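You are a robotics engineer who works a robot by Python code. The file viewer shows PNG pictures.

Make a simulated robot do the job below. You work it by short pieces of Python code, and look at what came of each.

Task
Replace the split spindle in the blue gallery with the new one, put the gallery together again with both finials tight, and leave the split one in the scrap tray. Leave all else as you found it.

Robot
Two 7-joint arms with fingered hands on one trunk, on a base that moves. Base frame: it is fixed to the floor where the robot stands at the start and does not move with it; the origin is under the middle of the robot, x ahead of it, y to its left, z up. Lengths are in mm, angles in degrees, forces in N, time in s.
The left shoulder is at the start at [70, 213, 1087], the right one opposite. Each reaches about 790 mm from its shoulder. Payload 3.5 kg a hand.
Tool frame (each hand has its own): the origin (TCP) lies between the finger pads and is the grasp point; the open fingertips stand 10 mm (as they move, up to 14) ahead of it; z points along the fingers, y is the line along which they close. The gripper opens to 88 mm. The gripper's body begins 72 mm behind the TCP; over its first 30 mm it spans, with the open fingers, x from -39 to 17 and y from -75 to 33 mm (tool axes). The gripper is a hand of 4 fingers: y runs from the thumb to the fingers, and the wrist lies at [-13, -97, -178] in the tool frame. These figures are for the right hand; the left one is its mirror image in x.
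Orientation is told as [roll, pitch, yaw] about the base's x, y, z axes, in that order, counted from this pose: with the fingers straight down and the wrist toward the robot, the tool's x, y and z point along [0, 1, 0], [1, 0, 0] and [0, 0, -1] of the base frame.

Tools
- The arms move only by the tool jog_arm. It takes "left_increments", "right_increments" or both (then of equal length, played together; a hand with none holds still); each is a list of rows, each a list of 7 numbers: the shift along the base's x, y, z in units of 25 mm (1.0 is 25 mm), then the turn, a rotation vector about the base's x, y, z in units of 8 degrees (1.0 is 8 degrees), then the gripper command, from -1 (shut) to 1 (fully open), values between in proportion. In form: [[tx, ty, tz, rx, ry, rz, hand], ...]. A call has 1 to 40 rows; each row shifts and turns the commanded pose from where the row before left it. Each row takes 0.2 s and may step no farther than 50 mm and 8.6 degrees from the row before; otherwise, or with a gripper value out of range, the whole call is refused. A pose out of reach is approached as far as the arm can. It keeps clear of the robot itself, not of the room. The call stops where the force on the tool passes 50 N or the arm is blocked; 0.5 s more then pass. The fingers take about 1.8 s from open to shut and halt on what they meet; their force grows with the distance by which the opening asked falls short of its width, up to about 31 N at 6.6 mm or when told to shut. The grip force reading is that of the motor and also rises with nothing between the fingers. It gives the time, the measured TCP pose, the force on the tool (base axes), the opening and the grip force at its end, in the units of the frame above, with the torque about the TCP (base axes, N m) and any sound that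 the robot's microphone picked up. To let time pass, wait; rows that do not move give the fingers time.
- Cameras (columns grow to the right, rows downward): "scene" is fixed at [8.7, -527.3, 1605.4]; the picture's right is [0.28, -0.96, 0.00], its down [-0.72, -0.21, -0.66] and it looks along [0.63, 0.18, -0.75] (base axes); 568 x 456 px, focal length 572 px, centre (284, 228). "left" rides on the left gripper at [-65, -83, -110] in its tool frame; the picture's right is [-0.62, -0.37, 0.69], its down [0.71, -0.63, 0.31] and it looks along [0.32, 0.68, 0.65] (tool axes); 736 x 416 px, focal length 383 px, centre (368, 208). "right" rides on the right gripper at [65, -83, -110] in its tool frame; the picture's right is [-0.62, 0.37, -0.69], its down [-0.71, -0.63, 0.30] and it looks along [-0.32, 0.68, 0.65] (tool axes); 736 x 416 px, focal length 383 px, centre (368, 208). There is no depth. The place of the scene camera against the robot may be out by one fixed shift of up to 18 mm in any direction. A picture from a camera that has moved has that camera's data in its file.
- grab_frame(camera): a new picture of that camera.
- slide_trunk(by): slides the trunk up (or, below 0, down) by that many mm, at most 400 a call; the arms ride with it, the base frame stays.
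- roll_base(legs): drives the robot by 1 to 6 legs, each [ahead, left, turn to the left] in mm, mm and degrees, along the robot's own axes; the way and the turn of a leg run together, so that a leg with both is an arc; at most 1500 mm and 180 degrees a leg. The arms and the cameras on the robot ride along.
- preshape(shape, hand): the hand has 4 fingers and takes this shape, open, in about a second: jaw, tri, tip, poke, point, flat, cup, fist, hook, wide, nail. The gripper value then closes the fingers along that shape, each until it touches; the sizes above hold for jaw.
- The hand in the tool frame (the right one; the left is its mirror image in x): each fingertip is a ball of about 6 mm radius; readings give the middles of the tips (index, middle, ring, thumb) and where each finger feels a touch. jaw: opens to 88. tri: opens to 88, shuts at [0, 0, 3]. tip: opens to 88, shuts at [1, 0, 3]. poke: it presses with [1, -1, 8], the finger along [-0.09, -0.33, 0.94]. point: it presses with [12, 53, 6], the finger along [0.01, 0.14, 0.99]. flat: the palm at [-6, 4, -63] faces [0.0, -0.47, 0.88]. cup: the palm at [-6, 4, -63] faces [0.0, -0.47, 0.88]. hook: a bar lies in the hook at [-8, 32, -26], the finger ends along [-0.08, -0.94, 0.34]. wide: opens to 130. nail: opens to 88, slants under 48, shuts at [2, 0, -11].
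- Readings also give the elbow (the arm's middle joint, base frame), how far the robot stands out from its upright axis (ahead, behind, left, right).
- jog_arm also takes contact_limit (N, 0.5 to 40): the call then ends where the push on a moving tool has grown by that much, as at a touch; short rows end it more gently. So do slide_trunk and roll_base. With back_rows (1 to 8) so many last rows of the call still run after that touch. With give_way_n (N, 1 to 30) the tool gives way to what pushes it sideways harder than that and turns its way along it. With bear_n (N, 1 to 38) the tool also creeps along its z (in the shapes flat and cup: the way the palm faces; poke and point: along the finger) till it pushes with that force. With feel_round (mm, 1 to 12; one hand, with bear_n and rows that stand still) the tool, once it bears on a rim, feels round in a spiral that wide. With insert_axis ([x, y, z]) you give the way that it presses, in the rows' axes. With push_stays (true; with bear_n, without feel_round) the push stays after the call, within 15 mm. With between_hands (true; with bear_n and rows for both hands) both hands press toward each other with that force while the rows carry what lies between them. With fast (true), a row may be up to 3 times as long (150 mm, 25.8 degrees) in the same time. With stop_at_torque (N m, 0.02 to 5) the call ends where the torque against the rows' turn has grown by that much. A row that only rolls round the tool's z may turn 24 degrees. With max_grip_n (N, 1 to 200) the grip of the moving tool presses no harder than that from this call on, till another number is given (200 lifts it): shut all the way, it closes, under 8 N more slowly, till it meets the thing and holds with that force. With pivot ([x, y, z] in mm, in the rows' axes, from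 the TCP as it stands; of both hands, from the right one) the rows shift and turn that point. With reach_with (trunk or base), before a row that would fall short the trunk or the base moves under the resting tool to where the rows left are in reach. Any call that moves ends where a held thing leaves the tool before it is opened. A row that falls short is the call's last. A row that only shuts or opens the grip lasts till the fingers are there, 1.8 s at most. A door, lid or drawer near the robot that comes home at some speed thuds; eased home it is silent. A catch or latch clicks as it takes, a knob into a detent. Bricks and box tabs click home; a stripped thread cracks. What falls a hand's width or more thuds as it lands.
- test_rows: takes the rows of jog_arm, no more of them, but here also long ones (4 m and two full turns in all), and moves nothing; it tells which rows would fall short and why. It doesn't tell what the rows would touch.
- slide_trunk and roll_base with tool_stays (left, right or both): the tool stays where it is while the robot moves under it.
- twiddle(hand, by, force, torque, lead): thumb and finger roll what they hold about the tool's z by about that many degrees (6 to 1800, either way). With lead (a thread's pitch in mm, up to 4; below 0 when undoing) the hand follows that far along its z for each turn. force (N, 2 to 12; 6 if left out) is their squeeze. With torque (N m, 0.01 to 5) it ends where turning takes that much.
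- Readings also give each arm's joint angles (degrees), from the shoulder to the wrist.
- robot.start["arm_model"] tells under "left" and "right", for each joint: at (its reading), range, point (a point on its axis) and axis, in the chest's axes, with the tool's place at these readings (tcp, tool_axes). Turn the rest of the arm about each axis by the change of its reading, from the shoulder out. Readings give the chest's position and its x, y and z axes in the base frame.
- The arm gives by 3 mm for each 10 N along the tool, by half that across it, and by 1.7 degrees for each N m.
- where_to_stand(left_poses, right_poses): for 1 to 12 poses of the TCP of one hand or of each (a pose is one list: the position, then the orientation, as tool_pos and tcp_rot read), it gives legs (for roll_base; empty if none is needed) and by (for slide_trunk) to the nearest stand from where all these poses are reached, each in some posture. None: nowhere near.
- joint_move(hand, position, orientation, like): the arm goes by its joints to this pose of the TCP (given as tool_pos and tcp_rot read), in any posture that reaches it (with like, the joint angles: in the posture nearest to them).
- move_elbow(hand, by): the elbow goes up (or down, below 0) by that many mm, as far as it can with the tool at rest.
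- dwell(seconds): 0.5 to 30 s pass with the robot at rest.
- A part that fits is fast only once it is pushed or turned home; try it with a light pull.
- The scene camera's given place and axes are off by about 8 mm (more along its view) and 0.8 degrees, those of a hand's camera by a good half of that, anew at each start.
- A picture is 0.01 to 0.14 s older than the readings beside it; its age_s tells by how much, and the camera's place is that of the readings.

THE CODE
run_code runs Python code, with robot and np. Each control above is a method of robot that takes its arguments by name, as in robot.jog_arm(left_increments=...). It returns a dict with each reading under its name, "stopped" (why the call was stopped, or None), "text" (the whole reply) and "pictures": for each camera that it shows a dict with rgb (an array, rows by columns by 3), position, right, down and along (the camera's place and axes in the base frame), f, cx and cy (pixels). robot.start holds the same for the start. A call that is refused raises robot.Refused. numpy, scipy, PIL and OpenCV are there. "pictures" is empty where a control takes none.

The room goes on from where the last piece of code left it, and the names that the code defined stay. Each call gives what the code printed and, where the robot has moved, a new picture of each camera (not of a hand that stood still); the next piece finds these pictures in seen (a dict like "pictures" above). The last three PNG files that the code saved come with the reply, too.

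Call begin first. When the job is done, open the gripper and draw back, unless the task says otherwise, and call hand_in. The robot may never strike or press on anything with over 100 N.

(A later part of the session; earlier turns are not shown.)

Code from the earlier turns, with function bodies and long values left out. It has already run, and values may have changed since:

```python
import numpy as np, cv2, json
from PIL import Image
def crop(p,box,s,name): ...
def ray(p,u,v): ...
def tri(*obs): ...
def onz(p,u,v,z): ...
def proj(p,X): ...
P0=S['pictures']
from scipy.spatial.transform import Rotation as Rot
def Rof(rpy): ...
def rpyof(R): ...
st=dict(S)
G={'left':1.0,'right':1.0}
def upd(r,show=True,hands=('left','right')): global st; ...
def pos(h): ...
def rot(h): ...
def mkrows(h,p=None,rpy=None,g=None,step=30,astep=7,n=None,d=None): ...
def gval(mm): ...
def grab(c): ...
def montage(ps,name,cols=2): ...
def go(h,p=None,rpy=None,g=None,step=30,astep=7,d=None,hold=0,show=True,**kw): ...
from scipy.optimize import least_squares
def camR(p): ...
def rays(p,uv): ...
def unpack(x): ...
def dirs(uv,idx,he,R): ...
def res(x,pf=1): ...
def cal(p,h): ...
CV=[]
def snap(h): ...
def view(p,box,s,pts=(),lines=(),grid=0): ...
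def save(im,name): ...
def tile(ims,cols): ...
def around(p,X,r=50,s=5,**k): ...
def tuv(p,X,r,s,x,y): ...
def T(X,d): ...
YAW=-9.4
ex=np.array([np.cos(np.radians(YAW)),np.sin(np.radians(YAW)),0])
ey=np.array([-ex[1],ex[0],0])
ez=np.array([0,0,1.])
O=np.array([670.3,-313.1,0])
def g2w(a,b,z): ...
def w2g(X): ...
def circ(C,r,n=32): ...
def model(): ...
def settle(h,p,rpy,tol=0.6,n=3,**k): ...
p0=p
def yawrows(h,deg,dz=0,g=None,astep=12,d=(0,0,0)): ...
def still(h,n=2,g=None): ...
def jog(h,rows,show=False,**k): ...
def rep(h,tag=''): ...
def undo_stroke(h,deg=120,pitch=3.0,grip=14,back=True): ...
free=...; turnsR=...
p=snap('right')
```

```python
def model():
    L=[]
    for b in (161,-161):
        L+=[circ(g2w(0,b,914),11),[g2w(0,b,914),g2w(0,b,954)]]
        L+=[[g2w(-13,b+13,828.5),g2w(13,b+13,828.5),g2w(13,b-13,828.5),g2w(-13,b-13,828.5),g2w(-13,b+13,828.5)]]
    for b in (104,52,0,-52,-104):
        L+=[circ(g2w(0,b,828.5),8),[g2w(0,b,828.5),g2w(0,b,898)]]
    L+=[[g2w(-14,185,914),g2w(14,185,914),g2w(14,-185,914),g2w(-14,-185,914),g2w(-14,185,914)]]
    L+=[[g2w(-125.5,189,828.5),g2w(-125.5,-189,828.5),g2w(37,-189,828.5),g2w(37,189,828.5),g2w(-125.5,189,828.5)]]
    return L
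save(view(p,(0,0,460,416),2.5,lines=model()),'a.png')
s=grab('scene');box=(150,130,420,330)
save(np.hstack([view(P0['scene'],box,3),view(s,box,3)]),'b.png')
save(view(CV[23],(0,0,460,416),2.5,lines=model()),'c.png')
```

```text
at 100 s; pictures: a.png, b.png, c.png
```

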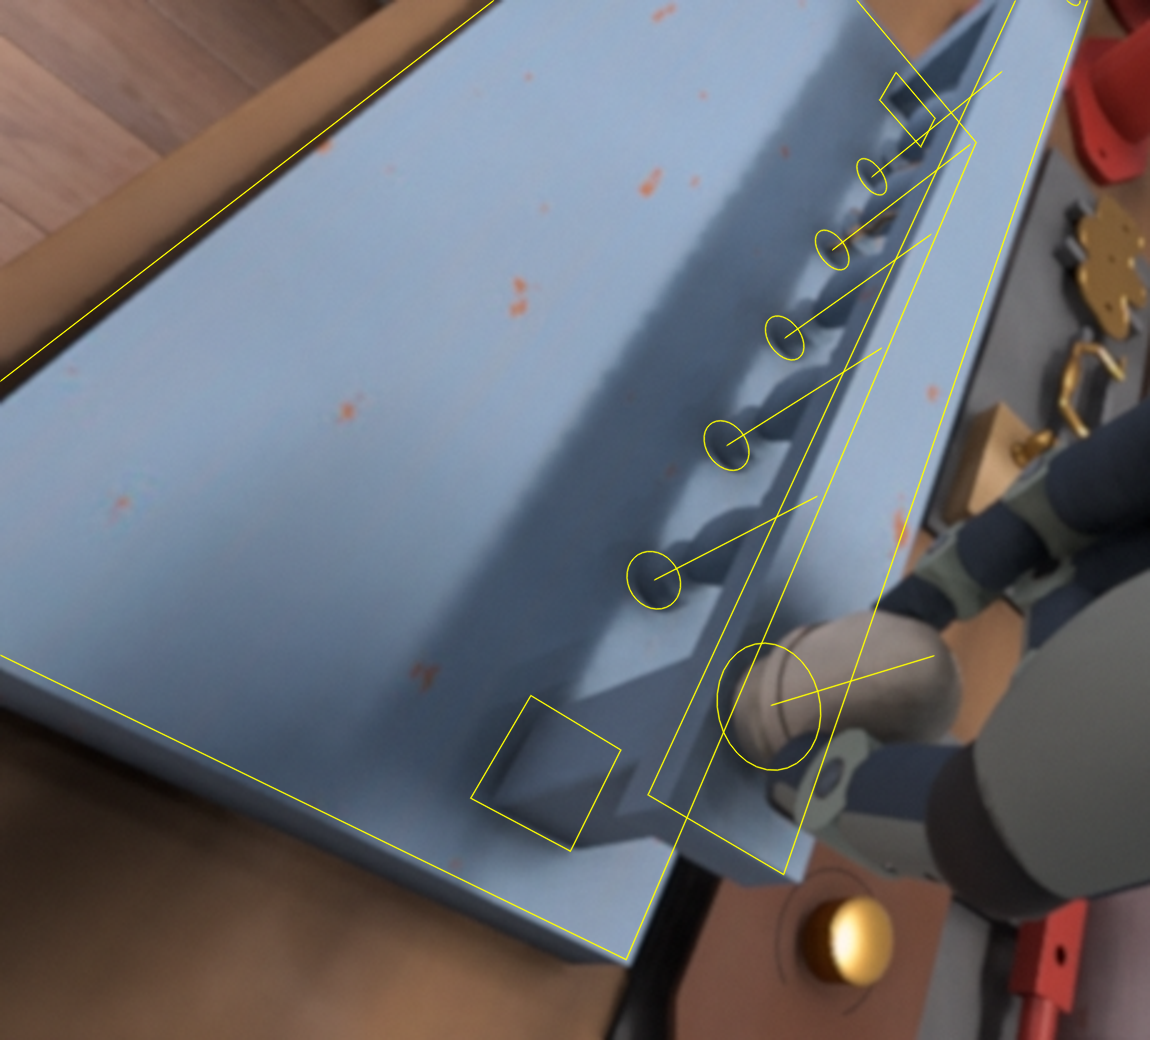

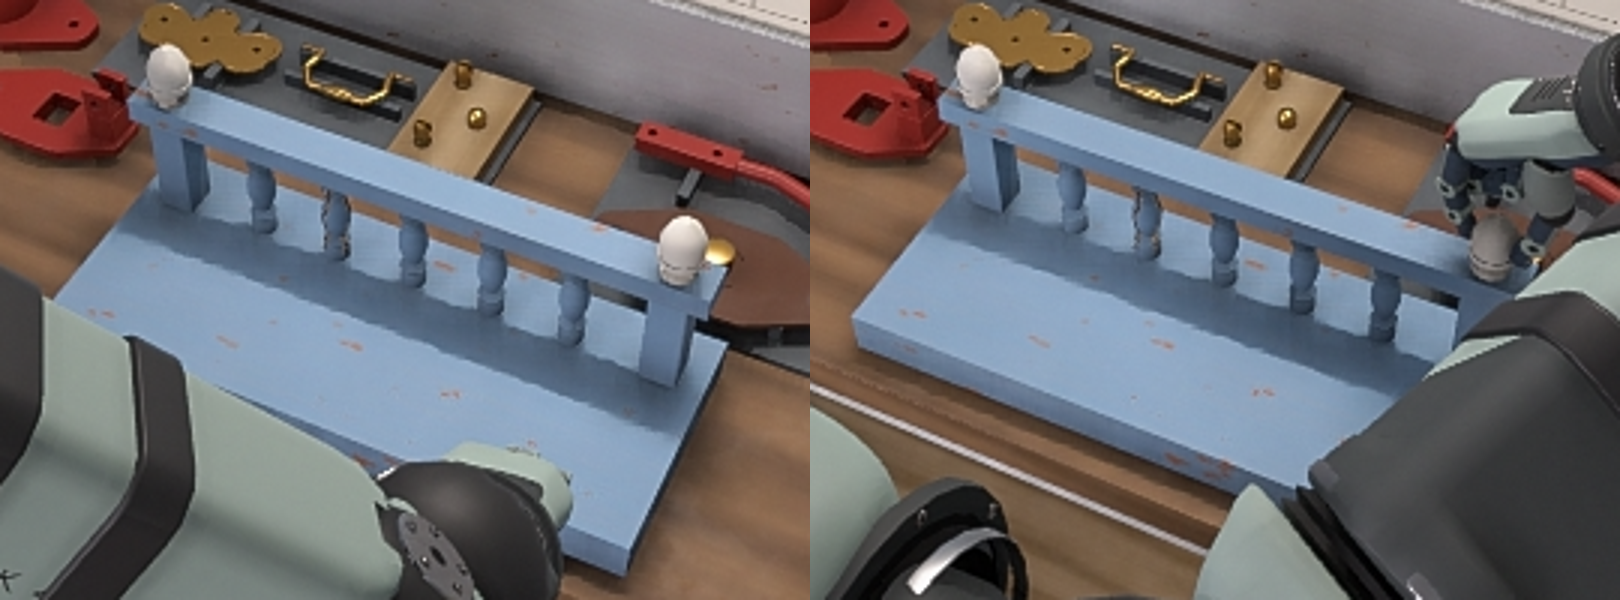

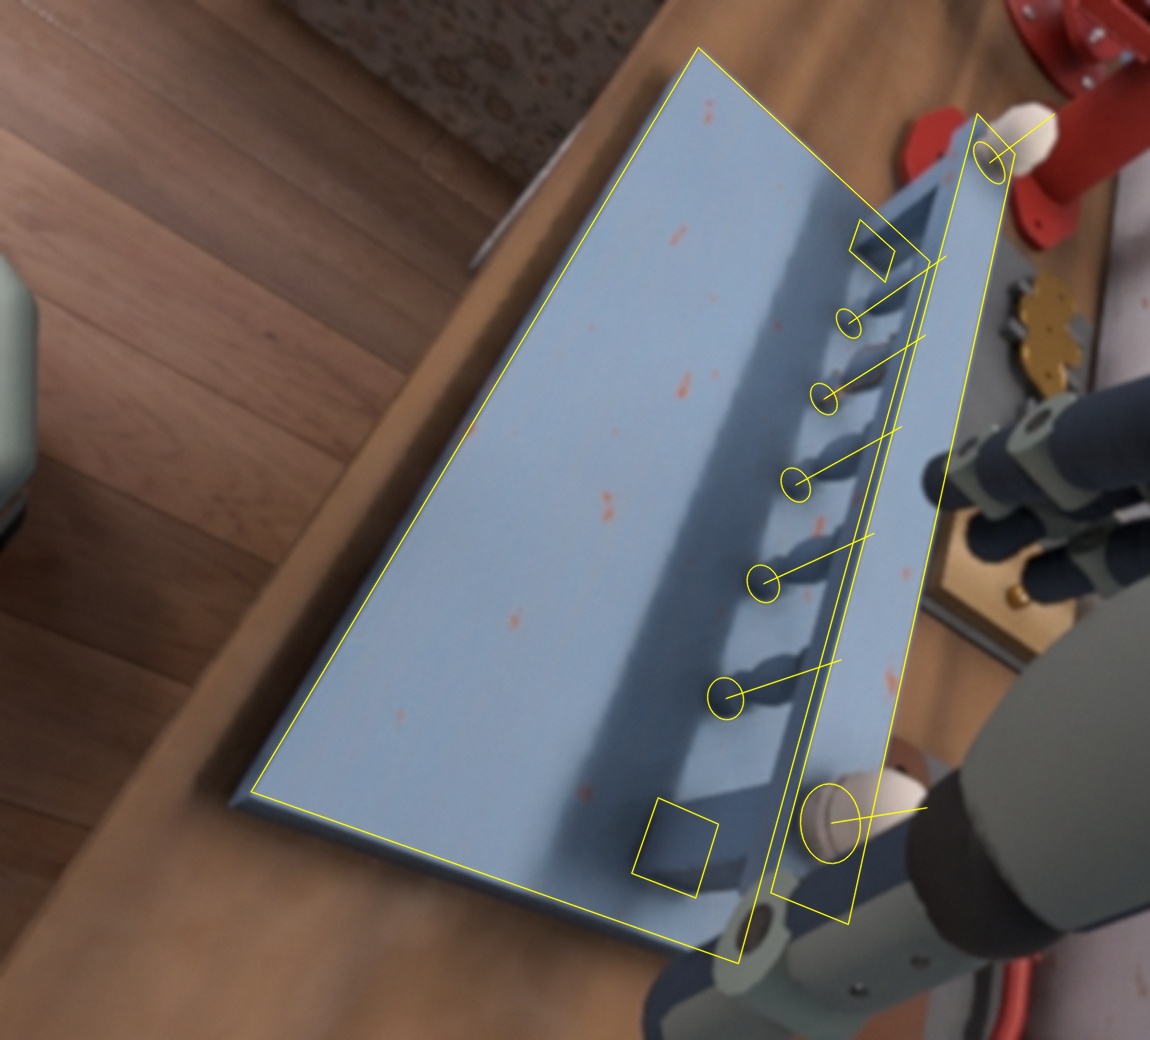

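```python
jog('right',[[0,0,-1.5/25,0,0,0,-1]]+still('right',1))
jog('right',still('right',1,gval(50)));rep('right')
go('right',d=[0,0,50],step=15,show=False)
jog('right',yawrows('right',-60,astep=8)+still('right'));rep('right')
r=robot.preshape(shape='tri',hand='right');upd(r,False);G['right']=1;print(st['right_fingertips'])
r=robot.preshape(shape='jaw',hand='left');upd(r,False)
go('left',g2w(-75,90,980),(0,0,YAW),g=-1,hold=3);print(st['left_fingertips'])
pl=snap('left');p=snap('right')
save(view(pl,(300,0,736,416),2.5,lines=model()),'a.png');save(view(p,(0,0,460,416),2.5,lines=model()),'b.png')
```

```text
right [   1.4 -162.9  937.8] [-0.8, -0.7, 71.1] F [-0.17, -0.98, -0.17] M [0.0, 0.03, 0.01] op 50.5 gf 0.0
 right [  -0.1 -161.5  986.6] [-0.4, 0.0, 10.8] F [-0.11, -0.28, 0.34] M [-0.01, -0.02, 0.04] op 50.8 gf 0.1
[[6.7, 46.5, 3.4], [-7.8, 45.5, 4.3], [-20.4, -6.4, -46.8], [0.3, -49.9, 1.3]]
t 111.0 stopped: None
  left p [609.6, -212.7, 976.8] r [0.2, 0.0, -9.4] F [0.1, -0.2, 0.5] M [0.0, -0.05, -0.05] op 13.4 gf 0.0
    left_mean force : [-0.03, 0.06, -0.16]
    right_mean force : [-0.11, 0.17, 0.22]
    left joints allow a turn about the tool's z of : [200.0, -90.0]
[[-4.9, 9.7, 5.2], [9.4, 11.2, 3.2], [22.7, 11.2, 0.2], [-0.4, -17.7, 2.9]]
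at 111 s; pictures: scene, right, left, a.png, b.png
```

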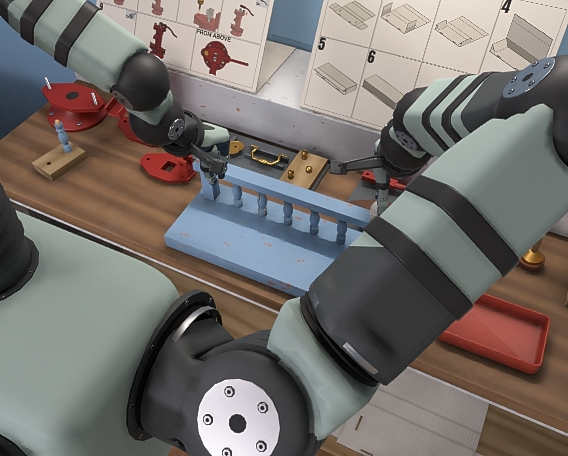

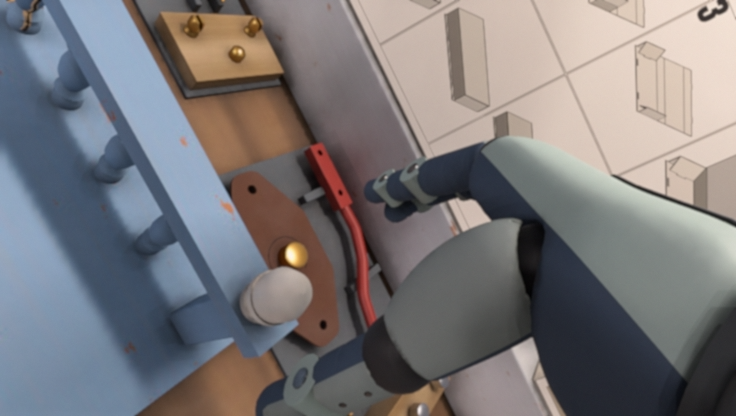

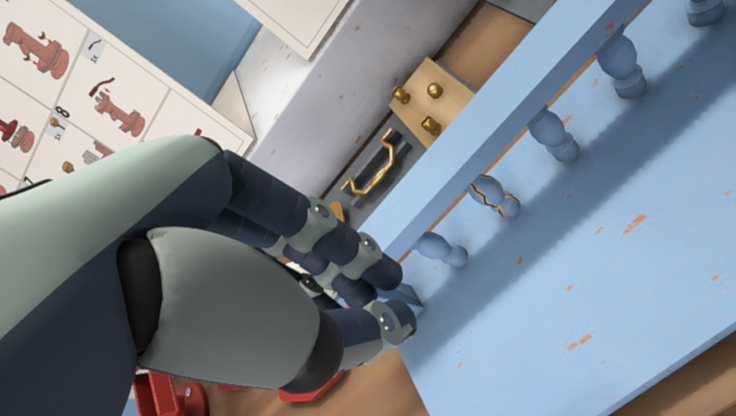

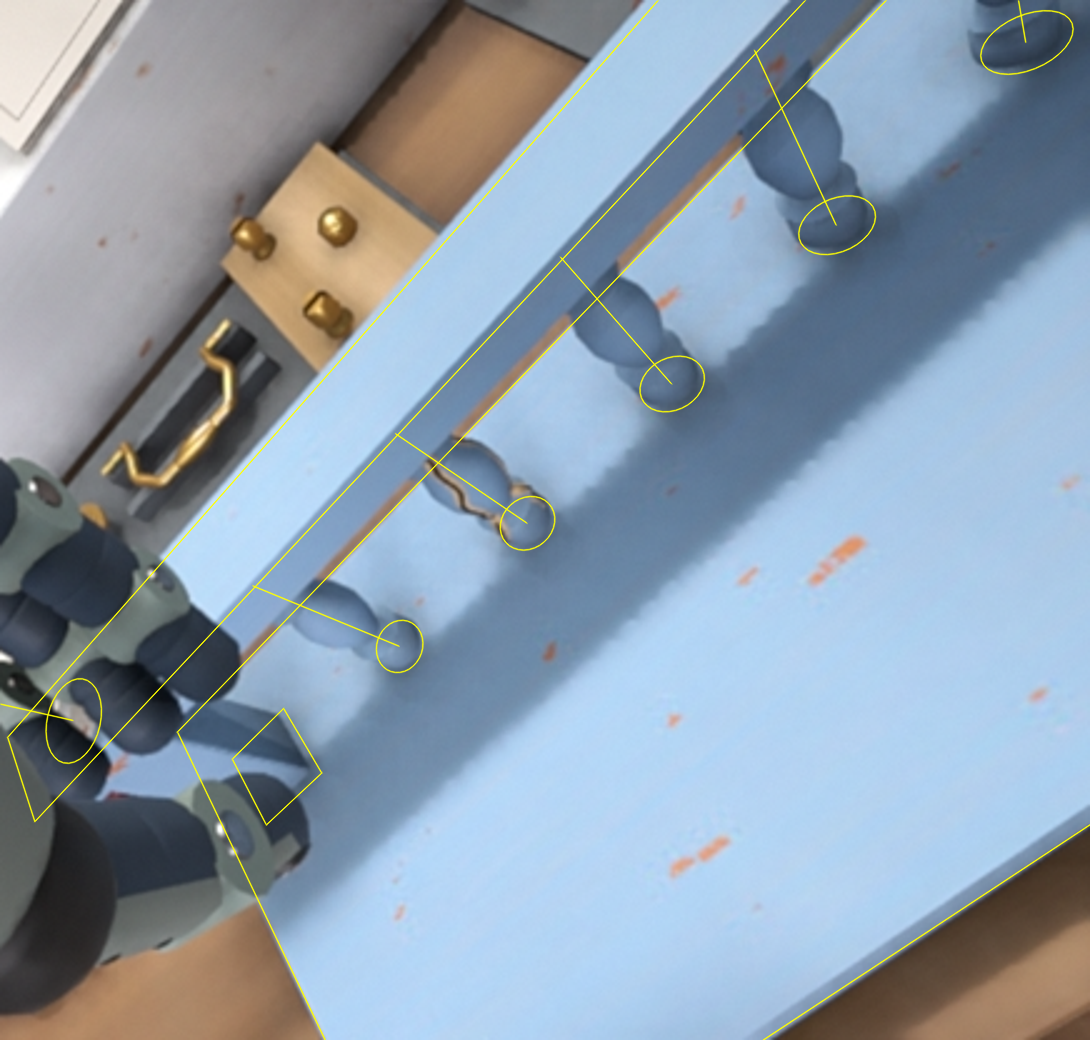

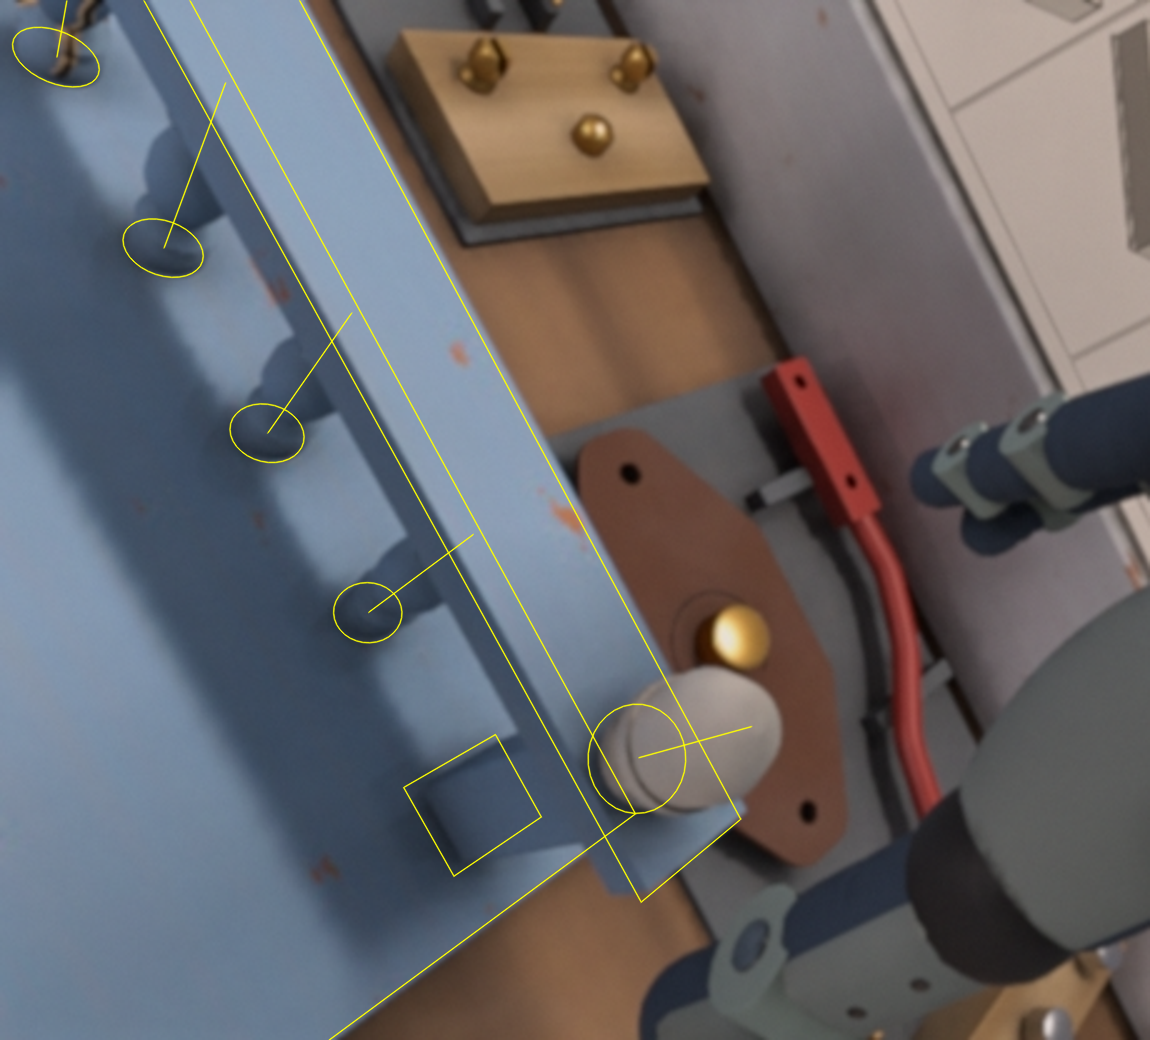

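```python
from scipy import ndimage as ndi
ZB=828.5;RES=0.4
aa=np.arange(-135,50,RES);bb=np.arange(-200,200,RES)
def ortho(p,z=ZB,A=aa,B=bb):
    a,b=np.meshgrid(A,B,indexing='ij');X=O+a[...,None]*ex+b[...,None]*ey+z*ez
    r=X-p['position'];zz=r@p['along']
    u=p['cx']+p['f']*(r@p['right'])/zz-0.5;v=p['cy']+p['f']*(r@p['down'])/zz-0.5
    u[zz<20]=-100
    return cv2.remap(p['rgb'],u.astype(np.float32),v.astype(np.float32),cv2.INTER_CUBIC)
def chips(p):
    im=ortho(p).astype(float);valid=im.sum(2)>30
    red=(im[...,0]-im[...,2])/(im[...,0]+im[...,2]+10)
    red=ndi.gaussian_filter(red,1.2)
    small=cv2.resize(red.astype(np.float32),None,fx=.25,fy=.25,interpolation=cv2.INTER_AREA)
    bg=cv2.resize(ndi.median_filter(small,13),(red.shape[1],red.shape[0]))
    d=red-bg
    lab,n=ndi.label(d>0.05);out=[]
    for i,sl in enumerate(ndi.find_objects(lab)):
        m=lab==i+1
        if m.sum()<8 or m.sum()>900: continue
        ring=ndi.binary_dilation(m,iterations=8)&~ndi.binary_dilation(m,iterations=4)
        if not valid[ring].all() or np.percentile(red[ring],85)>-0.08 or d[m].max()<0.085: continue
        w=(d-0.04)*m;cy,cx=ndi.center_of_mass(w)
        a,b=aa[0]+cy*RES,bb[0]+cx*RES
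        if -122<a<-18 and abs(b)<186: out.append((a,b,w.sum()))
    return np.array(out).reshape(-1,3)
allc=[chips(CV[k]) for k in (2,3,4,5,6,7,8,9,10,18,19,20,21,22,23,24)]
cat=np.vstack(allc);MAP=[]
used=np.zeros(len(cat),bool)
for i in np.argsort(-cat[:,2]):
    if used[i]: continue
    m=(np.linalg.norm(cat[:,:2]-cat[i,:2],axis=1)<2.2)&~used;used|=m
    if m.sum()>=3: MAP.append(np.median(cat[m,:2],0));print(MAP[-1],m.sum(),cat[m,:2].std(0))
MAP=np.array(MAP)
save(np.vstack([ortho(CV[k])[::-1,::-1] for k in (7,22)]),'a.png')
```

```text
[-63.622   9.297] 11 [0.063 0.246]
[-107.106  155.999] 3 [0.225 0.592]
[-71.486 -58.284] 11 [0.107 0.212]
[-93.585  77.672] 11 [0.09  0.327]
[-106.194  153.791] 5 [0.037 0.037]
[-108.91   163.013] 3 [0.022 0.017]
[-34.82   72.171] 13 [0.071 0.288]
[ -38.116 -155.857] 11 [0.087 0.154]
[ -83.505 -113.967] 11 [0.095 0.155]
[-53.605  25.223] 13 [0.061 0.274]
[-67.791  60.946] 11 [0.044 0.241]
[-60.888 150.08 ] 7 [0.056 0.083]
[-106.88     7.508] 8 [0.06  0.201]
[-101.037 -156.056] 8 [0.079 0.13 ]
[-81.188 -27.854] 6 [0.037 0.162]
at 111 s; pictures: a.png
```

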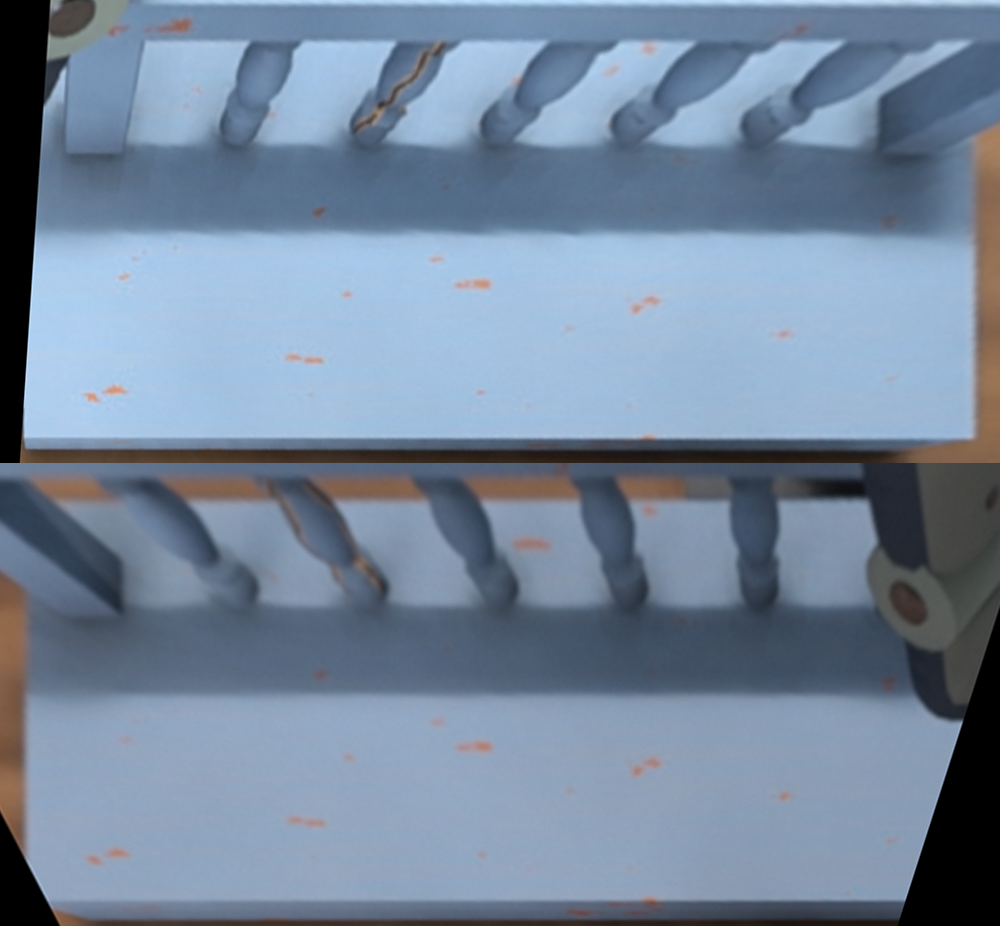

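```python
MAP=np.delete(MAP,[1,4],0)
O0=O.copy();YAW0=YAW
def locate(ps,apply=False,tol=9):
    ps=ps if isinstance(ps,list) else [ps]
    c=np.vstack([chips(p) for p in ps])[:,:2]
    if len(c)<2: print('few chips',len(c));return
    D=np.linalg.norm(c[:,None]-MAP[None],axis=2);j=D.argmin(1);ok=D.min(1)<tol
    x=MAP[j[ok]];y=c[ok]
    def f(q):
        t=np.radians(q[2]);Rm=np.array([[np.cos(t),-np.sin(t)],[np.sin(t),np.cos(t)]]);return np.r_[(x@Rm.T+q[:2]-y).ravel(),q[2]*0.05]
    s=least_squares(f,[0,0,0],loss='cauchy',f_scale=0.4)
    print('gallery shift a,b,deg',s.x,'n',len(x),'res',np.round(np.median(np.abs(s.fun)),2))
    if apply: setG(*s.x)
    return s.x
def setG(a,b,t):
    global O,ex,ey,YAW
    O=O+a*ex+b*ey;YAW+=t
    ex=np.array([np.cos(np.radians(YAW)),np.sin(np.radians(YAW)),0]);ey=np.array([-ex[1],ex[0],0]);print('gallery now',O,YAW)
locate(pl);locate(p)
go('left',g2w(-80,70,860),(0,0,YAW),hold=2)
locate(snap('left'))
r=jog('left',[[0,0,-2/25,0,0,0,-1]]*15,contact_limit=3);rep('left');print(st['left_fingertips'])
```

```text
gallery shift a,b,deg [ 2.31  -0.497  0.39 ] n 7 res 0.03
gallery shift a,b,deg [ 2.23   0.147 -0.   ] n 1 res 0.0
t 114.8 stopped: None
  left p [602.1, -228.1, 862.4] r [-0.2, -0.2, -9.6] F [-0.3, -0.1, 0.3] M [0.01, -0.02, 0.0] op 0.0 gf 31.2
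    left_mean force : [0.46, -0.61, -0.28]
    right_mean force : [-0.39, 0.22, -0.16]
    left joints allow a turn about the tool's z of : [200.0, -90.0]
gallery shift a,b,deg [ 1.897 -0.258  0.393] n 9 res 0.1
  !! stopped stopped in row 15 (left hand): the force on the tool changed by as much as was asked; the commanded pose now lies on the row's line, as far along as the tool got
 left [-78.9  69.5 838.1] [-0.2, -0.2, -9.6] F [0.46, -0.61, -0.28] M [0.03, -0.03, 0.01] op 0.0 gf 30.8
[[-5.4, -3.3, 0.2], [8.3, 0.6, 2.6], [23.2, 2.8, 0.6], [0.8, 7.4, -1.8]]
at 119 s; pictures: scene, left
```

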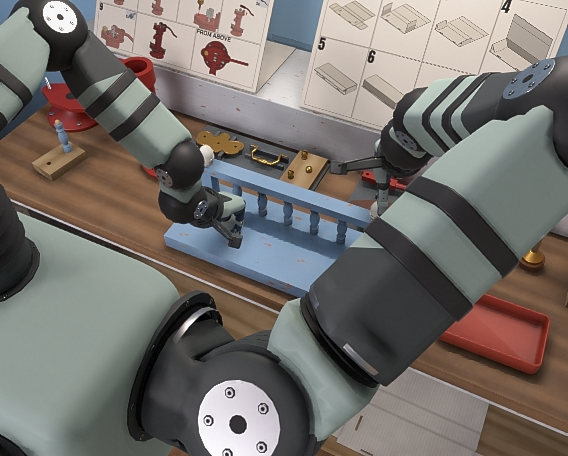

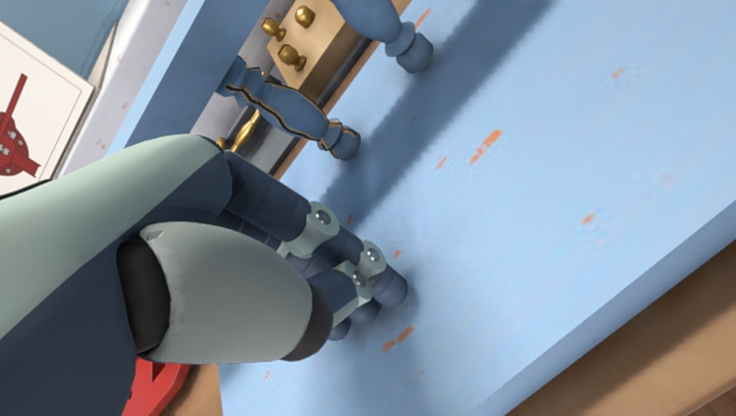

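```python
setG(2.0,-0.3,0.39)
jog('left',[[0,0,5/25,0,0,0,-1]]+still('left',1,gval(25))+still('left',2));print(st['left_fingertips'])
jog('left',[[0,0,-1/25,0,0,0,G['left']]]*8,contact_limit=2);rep('left')
jog('left',still('left',8),bear_n=15,push_stays=True);rep('left');print(st['left_fingertips'],st.get('left_touch'))
locate(snap('left'))
go('right',g2w(0,-161,975),(0,0,-55),g=gval(48),hold=2,show=False);rep('right');print(st['right_fingertips'])
go('right',d=[0,0,-36],step=6,hold=2,show=False,contact_limit=4);rep('right')
p=snap('right');save(around(p,g2w(0,-161,930),100,4,lines=model()),'a.png')
```

```text
gallery now [ 672.224 -313.723    0.   ] -9.01
[[-5.2, 18.1, 3.9], [8.5, 18.2, 2.6], [23.3, 18.7, -0.1], [0.2, -19.1, 3.6]]
  !! stopped stopped in row 6 (left hand): the force on the tool changed by as much as was asked; the commanded pose now lies on the row's line, as far along as the tool got
 left [-80.   71.4 839. ] [-0.2, -0.2, -9.6] F [0.24, -0.06, 0.29] M [0.02, -0.03, -0.02] op 22.5 gf 0.0
 left [-80.3  71.1 837.6] [-0.2, 0.0, -9.7] F [-1.33, 1.3, 14.31] M [-0.01, 0.36, -0.11] op 27.2 gf 4.5
[[-5.2, 19.1, 2.7], [9.0, 19.4, 3.3], [23.3, 18.7, -0.1], [-0.3, -19.8, 2.9]] [None, [6.2, 17.1, 10.0], None, [-3.1, -22.8, 9.2]]
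gallery shift a,b,deg [-0.782  0.152  0.003] n 5 res 0.11
 right [   1.7 -161.   974.4] [0.1, -0.3, -55.1] F [0.24, 0.03, -0.11] M [0.02, -0.01, -0.04] op 47.6 gf 0.0
[[7.1, 29.7, 2.7], [-8.4, 30.3, 3.0], [-20.4, -6.4, -46.8], [-0.7, -30.3, 2.2]]
 right [   1.8 -161.8  937.2] [0.1, -0.3, -55.1] F [-0.03, -0.03, -0.27] M [0.0, -0.03, -0.02] op 47.6 gf 0.1
at 134 s; pictures: scene, right, left, a.png
```

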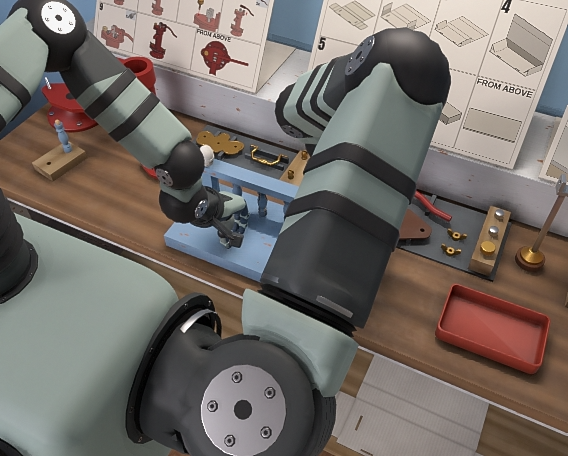

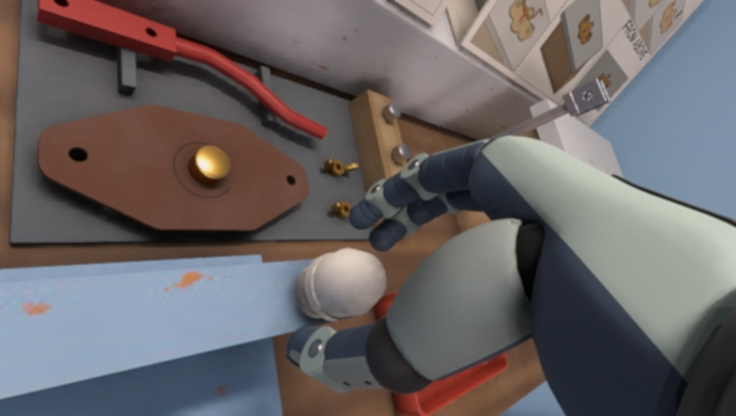

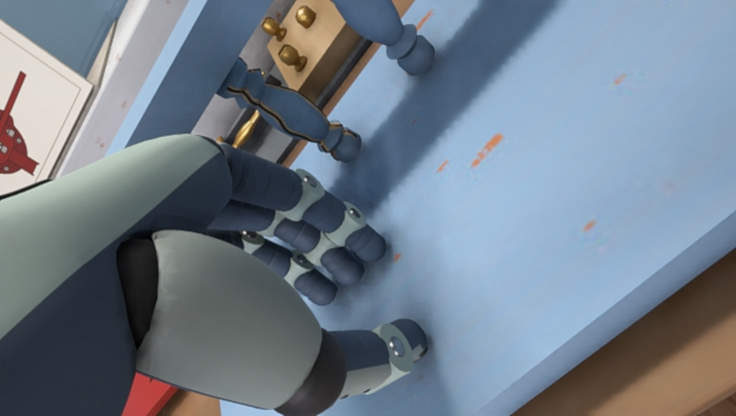

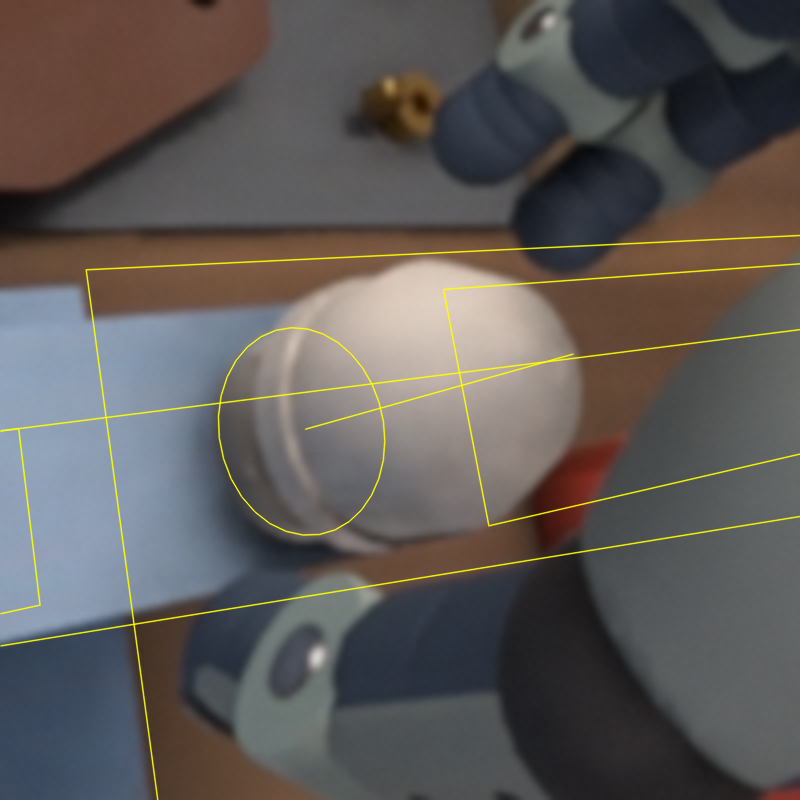

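```python
def view(p,box,s,pts=(),lines=(),grid=0):
    x0,y0,x1,y1=box
    im=np.array(Image.fromarray(p['rgb']).crop(box).resize((int((x1-x0)*s),int((y1-y0)*s)),Image.BICUBIC))
    f=lambda X: tuple(int(round(v*16)) for v in ((proj(p,X)-[x0,y0])*s-0.5))
    dep=lambda X:(np.array(X)-p['position'])@p['along']
    for X in pts: cv2.circle(im,f(X),40,(255,0,0),-1,cv2.LINE_AA,4)
    for L in lines:
        for A,B in zip(L[:-1],L[1:]):
            A=np.array(A,float);B=np.array(B,float);da,db=dep(A),dep(B)
            if da<30 and db<30: continue
            if da<30: A=A+(B-A)*(30-da)/(db-da)
            elif db<30: B=B+(A-B)*(30-db)/(da-db)
            cv2.line(im,f(A),f(B),(255,255,0),1,cv2.LINE_AA,4)
    if grid:
        for u in range((x0//grid+1)*grid,x1,grid):
            cv2.line(im,(int((u-x0)*s),0),(int((u-x0)*s),8),(0,255,0),1);cv2.putText(im,str(u),(int((u-x0)*s)-12,20),0,0.4,(0,255,0),1)
        for v in range((y0//grid+1)*grid,y1,grid):
            cv2.line(im,(0,int((v-y0)*s)),(8,int((v-y0)*s)),(0,255,0),1);cv2.putText(im,str(v),(10,int((v-y0)*s)+4),0,0.4,(0,255,0),1)
    return im
save(view(p,(0,150,460,416),3,lines=model()),'a.png')
go('right',d=-2.5*ex+0.5*ey+1.5*ez,show=False)
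jog('right',still('right',3,-1),max_grip_n=9);rep('right','grip');print(st.get('right_touch'),st['right_fingertips'])
for i in range(3):
    jog('right',yawrows('right',40,dz=3*40/360,astep=8)+still('right',3));rep('right');print(st.get('right_touch'))
```

```text
grip right [  -0.4 -160.5  939.6] [0.2, -0.3, -55.1] F [0.37, -0.41, 0.15] M [-0.03, -0.05, -0.01] op 19.6 gf 6.0
[[5.9, 11.5, 3.0], [-5.7, 13.3, 2.4], None, [0.3, -12.3, 1.7]] [[6.8, 15.7, 3.6], [-7.6, 16.4, 4.5], [-20.9, -6.0, -52.1], [0.7, -16.8, 2.1]]
 right [  -0.9 -160.7  939.7] [-0.4, -0.2, -15.1] F [0.74, -0.99, 0.23] M [0.01, -0.01, -0.05] op 19.4 gf 9.3
[[5.1, 12.5, 3.7], [-6.0, 12.2, 2.9], None, [-0.1, -12.1, 1.6]]
 right [  -0.4 -161.3  940.3] [0.0, -0.2, 25.0] F [0.01, 0.05, 0.06] M [0.0, -0.05, -0.02] op 18.9 gf 9.4
[[4.4, 10.6, 3.5], [-6.2, 12.4, 3.0], None, [-0.6, -12.3, 2.2]]
 right [  -2.3 -161.3  939.1] [0.0, -0.3, 65.4] F [0.22, -2.62, 0.11] M [-0.01, 0.01, -0.04] op 20.1 gf 8.6
[[4.5, 10.2, 2.8], [-5.8, 11.7, 3.1], None, [-1.4, -13.6, 2.6]]
at 143 s; pictures: scene, right, a.png
```

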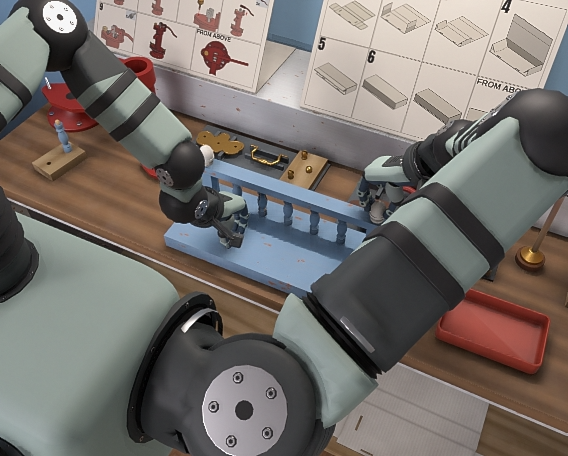

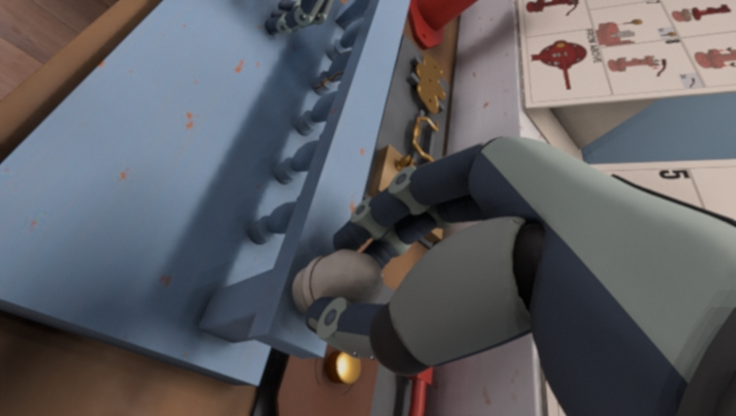

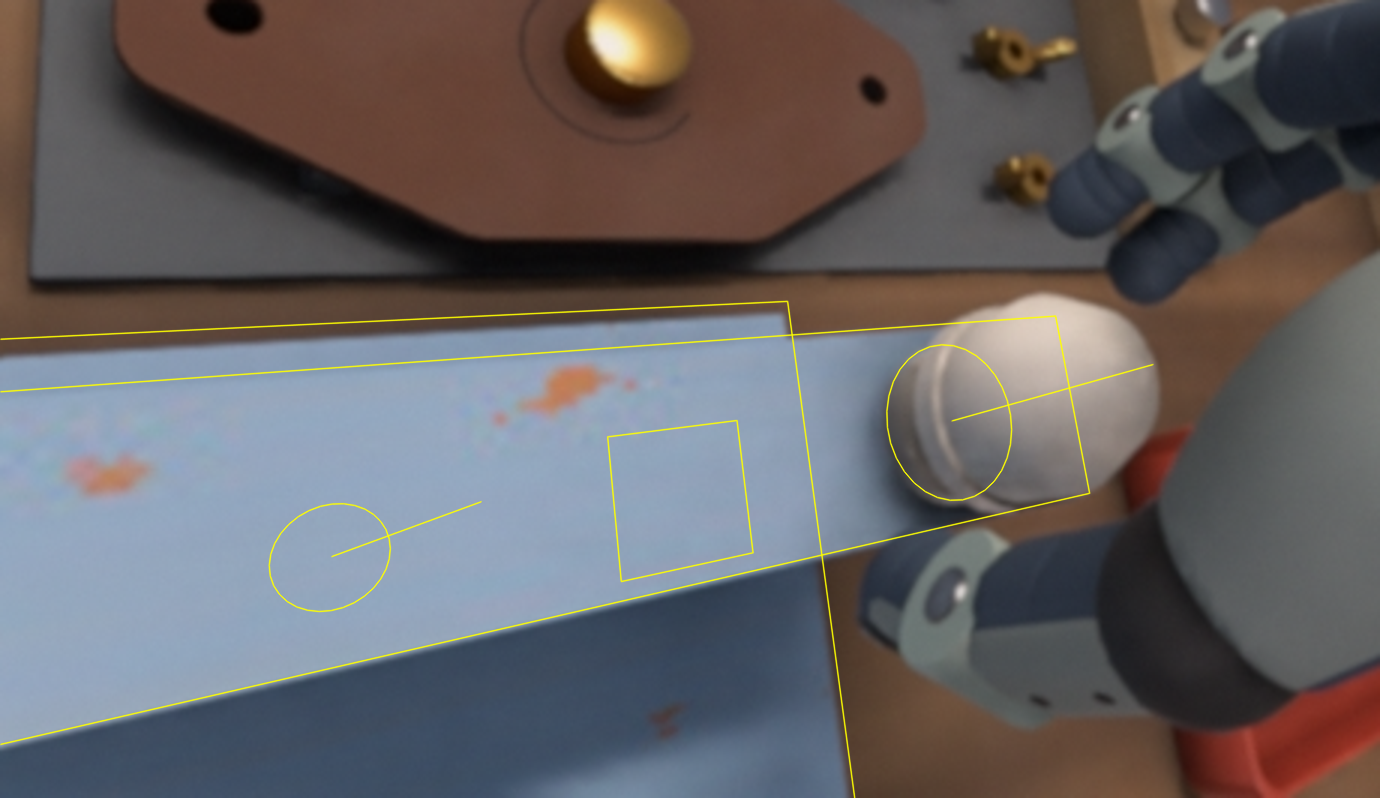

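```python
def pulltest(h):
    F0=st[h+'_mean force'][2]
    jog(h,[[0,0,2/25,0,0,0,-1]]+still(h,4));F1=st[h+'_mean force'][2]
    if F1>-1.2:
        jog(h,[[0,0,1.5/25,0,0,0,-1]]+still(h,4));F2=st[h+'_mean force'][2];print('   pull',F0,F1,F2)
        if F2>-1.3: return True
        jog(h,[[0,0,-3.5/25,0,0,0,-1]]+still(h,1));return False
    print('   pull',F0,F1)
    jog(h,[[0,0,-2/25,0,0,0,-1]]+still(h,1));return False
def undo_next(h,deg=120,pitch=3.0,grip=9):
    jog(h,still(h,1,gval(44)))
    jog(h,yawrows(h,-deg,astep=8)+still(h,1))
    jog(h,still(h,3,-1),max_grip_n=grip)
    jog(h,yawrows(h,deg,dz=pitch*deg/360,astep=8)+still(h,4));rep(h,'turned');print('    touch',st.get(h+'_touch'))
    return pulltest(h)
turnsR=540
free=pulltest('right')
for i in range(4):
    if free: break
    free=undo_next('right');turnsR+=120
print(free,turnsR)
p=snap('right');locate(p);save(around(p,g2w(0,-161,930),100,4,lines=model()),'a.png')
```

```text
pull 0.11 -2.51
turned right [  -1.2 -162.2  941.2] [-0.3, -0.3, 64.9] F [0.38, -1.07, -0.44] M [-0.02, -0.02, -0.04] op 19.9 gf 8.9
    touch [[4.8, 11.5, 3.4], [-6.0, 12.5, 3.2], None, [-0.6, -12.5, 2.2]]
   pull -0.44 -3.31
turned right [  -1.6 -162.   943.6] [-0.3, -0.2, 65.1] F [1.52, -2.56, 0.04] M [-0.03, 0.03, -0.01] op 19.4 gf 9.4
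    touch [[6.0, 12.7, 3.9], [-6.5, 11.3, 3.7], None, [0.7, -11.6, 2.7]]
   pull 0.04 -0.06 -0.16
True 780
gallery shift a,b,deg [-0.255 -0.791  0.076] n 10 res 0.08
at 176 s; pictures: scene, right, a.png
```

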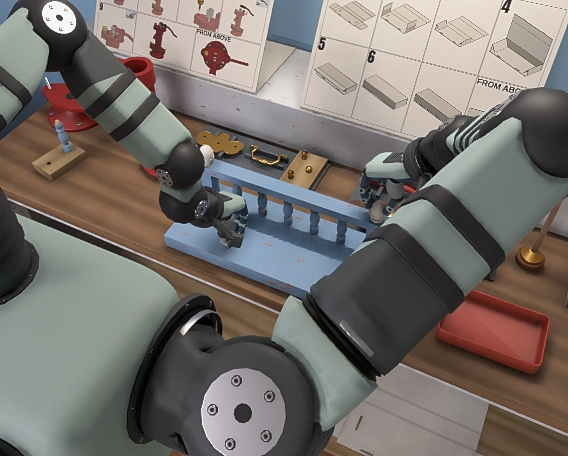

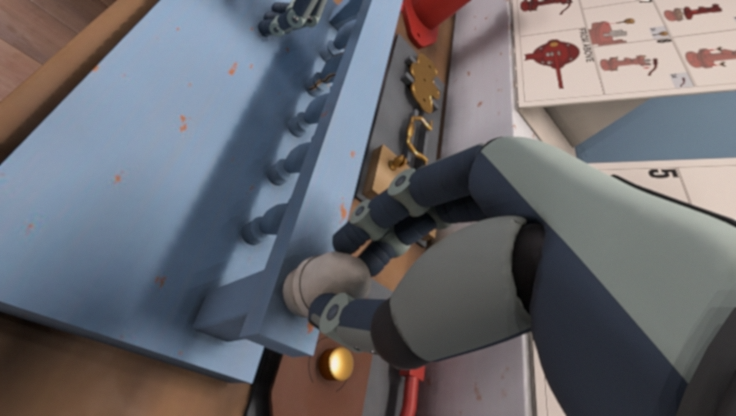

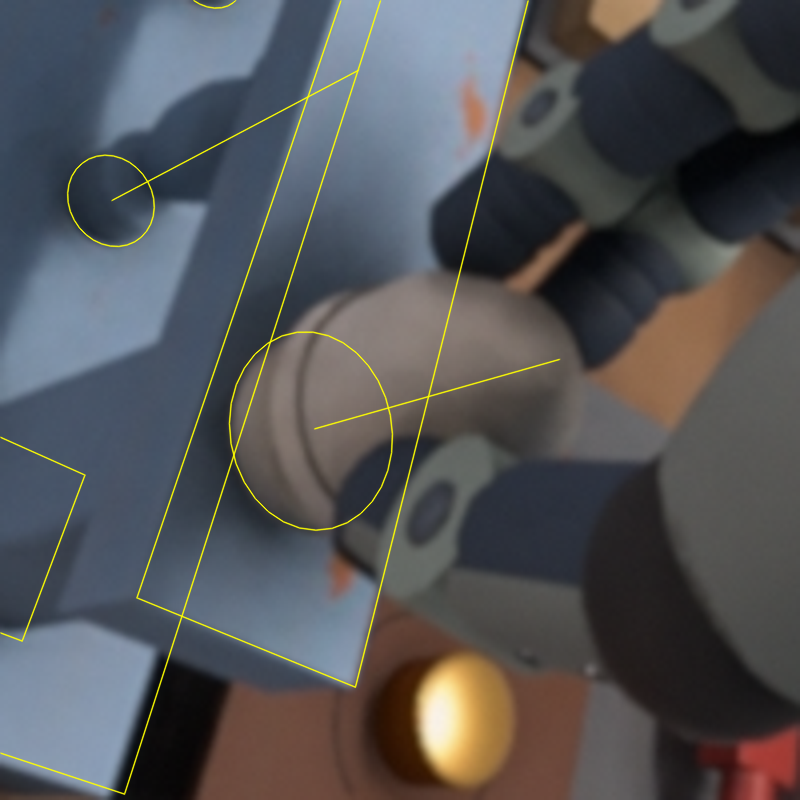

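```python
pa=p;rep('right');print(st.get('right_touch'),st['right_fingertips'])
jog('right',[[0,0,2/25,0,0,0,-1]]*2+still('right',4));rep('right');print(st.get('right_touch'),st['right_fingertips'])
p=snap('right');save(np.hstack([view(q,(250,200,430,360),4,lines=model()[2:3]+model()[9:10]) for q in (pa,p)]),'a.png')
```

```text
right [  -2.3 -162.2  947.5] [-0.2, -0.1, 64.9] F [0.05, -0.87, -0.16] M [0.03, -0.01, 0.0] op 16.7 gf 6.1
[[4.9, 11.1, 4.9], [-4.6, 12.2, 6.1], None, [0.1, -11.0, 4.2]] [[6.9, 13.9, 4.7], [-7.0, 14.6, 2.4], [-20.6, -3.3, -55.0], [0.2, -15.0, 2.1]]
 right [  -2.2 -160.5  952.6] [-0.2, -0.2, 64.9] F [-0.65, -1.46, 0.59] M [0.02, -0.03, -0.02] op 15.9 gf 8.3
[[3.8, 7.6, 4.8], [-4.0, 11.2, 9.4], None, [-0.1, -9.5, 3.7]] [[7.5, 10.9, 2.2], [-7.0, 13.5, 2.5], [-20.6, -3.3, -55.0], [1.6, -13.6, 1.4]]
at 177 s; pictures: scene, right, a.png
```

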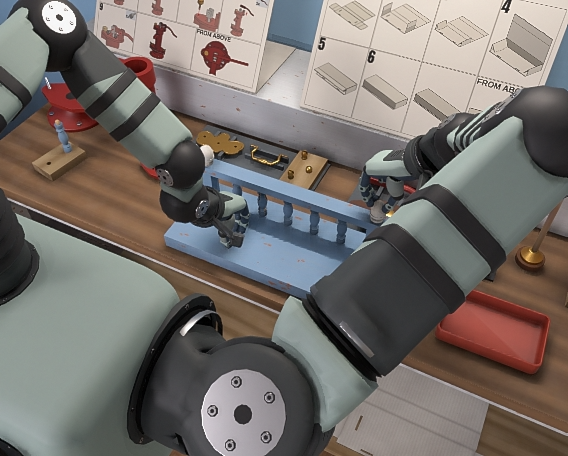

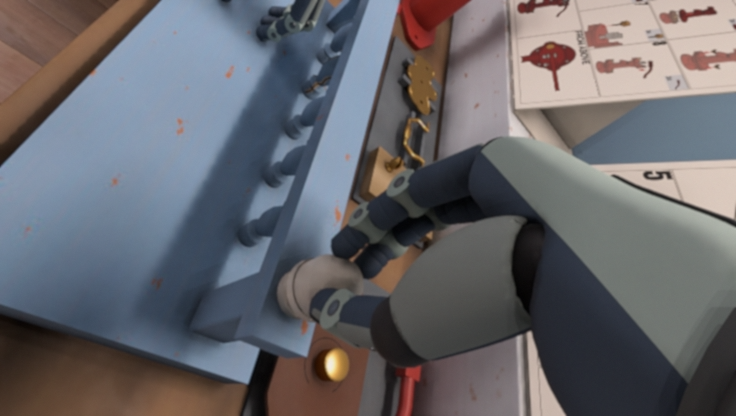

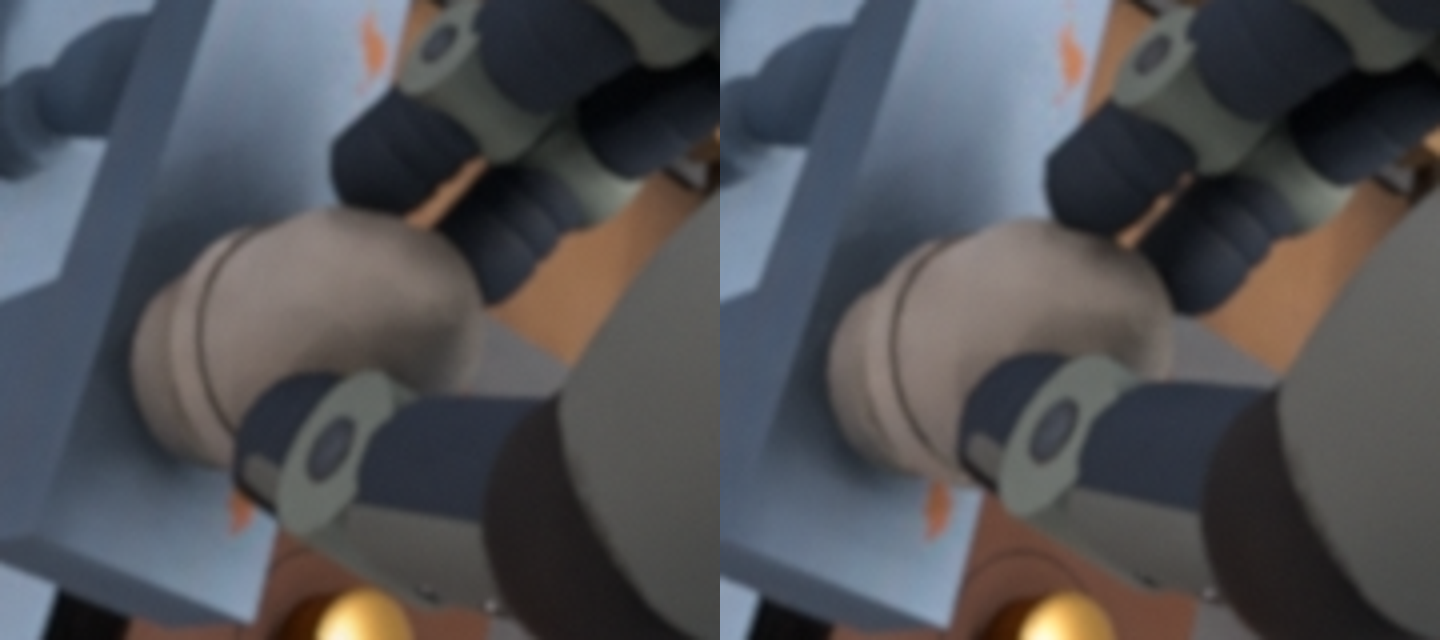

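```python
jog('right',still('right',1,gval(46)))
go('right',d=[0,0,-14]+0.7*ex,show=False)
jog('right',yawrows('right',-50,astep=8)+still('right',2));rep('right')
p=snap('right');print(locate(p))
def fin_lines(C,dz=0):
    C=np.array(C,float)+[0,0,dz]
    return [circ(C,11),circ(C+[0,0,13.5],13),[C,C+[0,0,40]]]
old=lambda a,b,z: O0+Rot.from_euler('z',YAW0,degrees=True).apply([a,b,z])
save(np.hstack([around(CV[18],old(0,-161,930),40,8,lines=fin_lines(old(0,-161,914))),around(p,g2w(0,-161,930),64,5,lines=fin_lines(g2w(0,-161,914))+model()[9:10])]),'a.png')
```

```text
right [  -0.8 -160.6  937.1] [0.1, -0.4, 15.4] F [-0.14, -0.05, 0.33] M [-0.01, -0.04, 0.0] op 45.4 gf 0.0
gallery shift a,b,deg [0.903 0.356 0.   ] n 1 res 0.0
[0.903 0.356 0.   ]
at 182 s; pictures: scene, right, a.png
```

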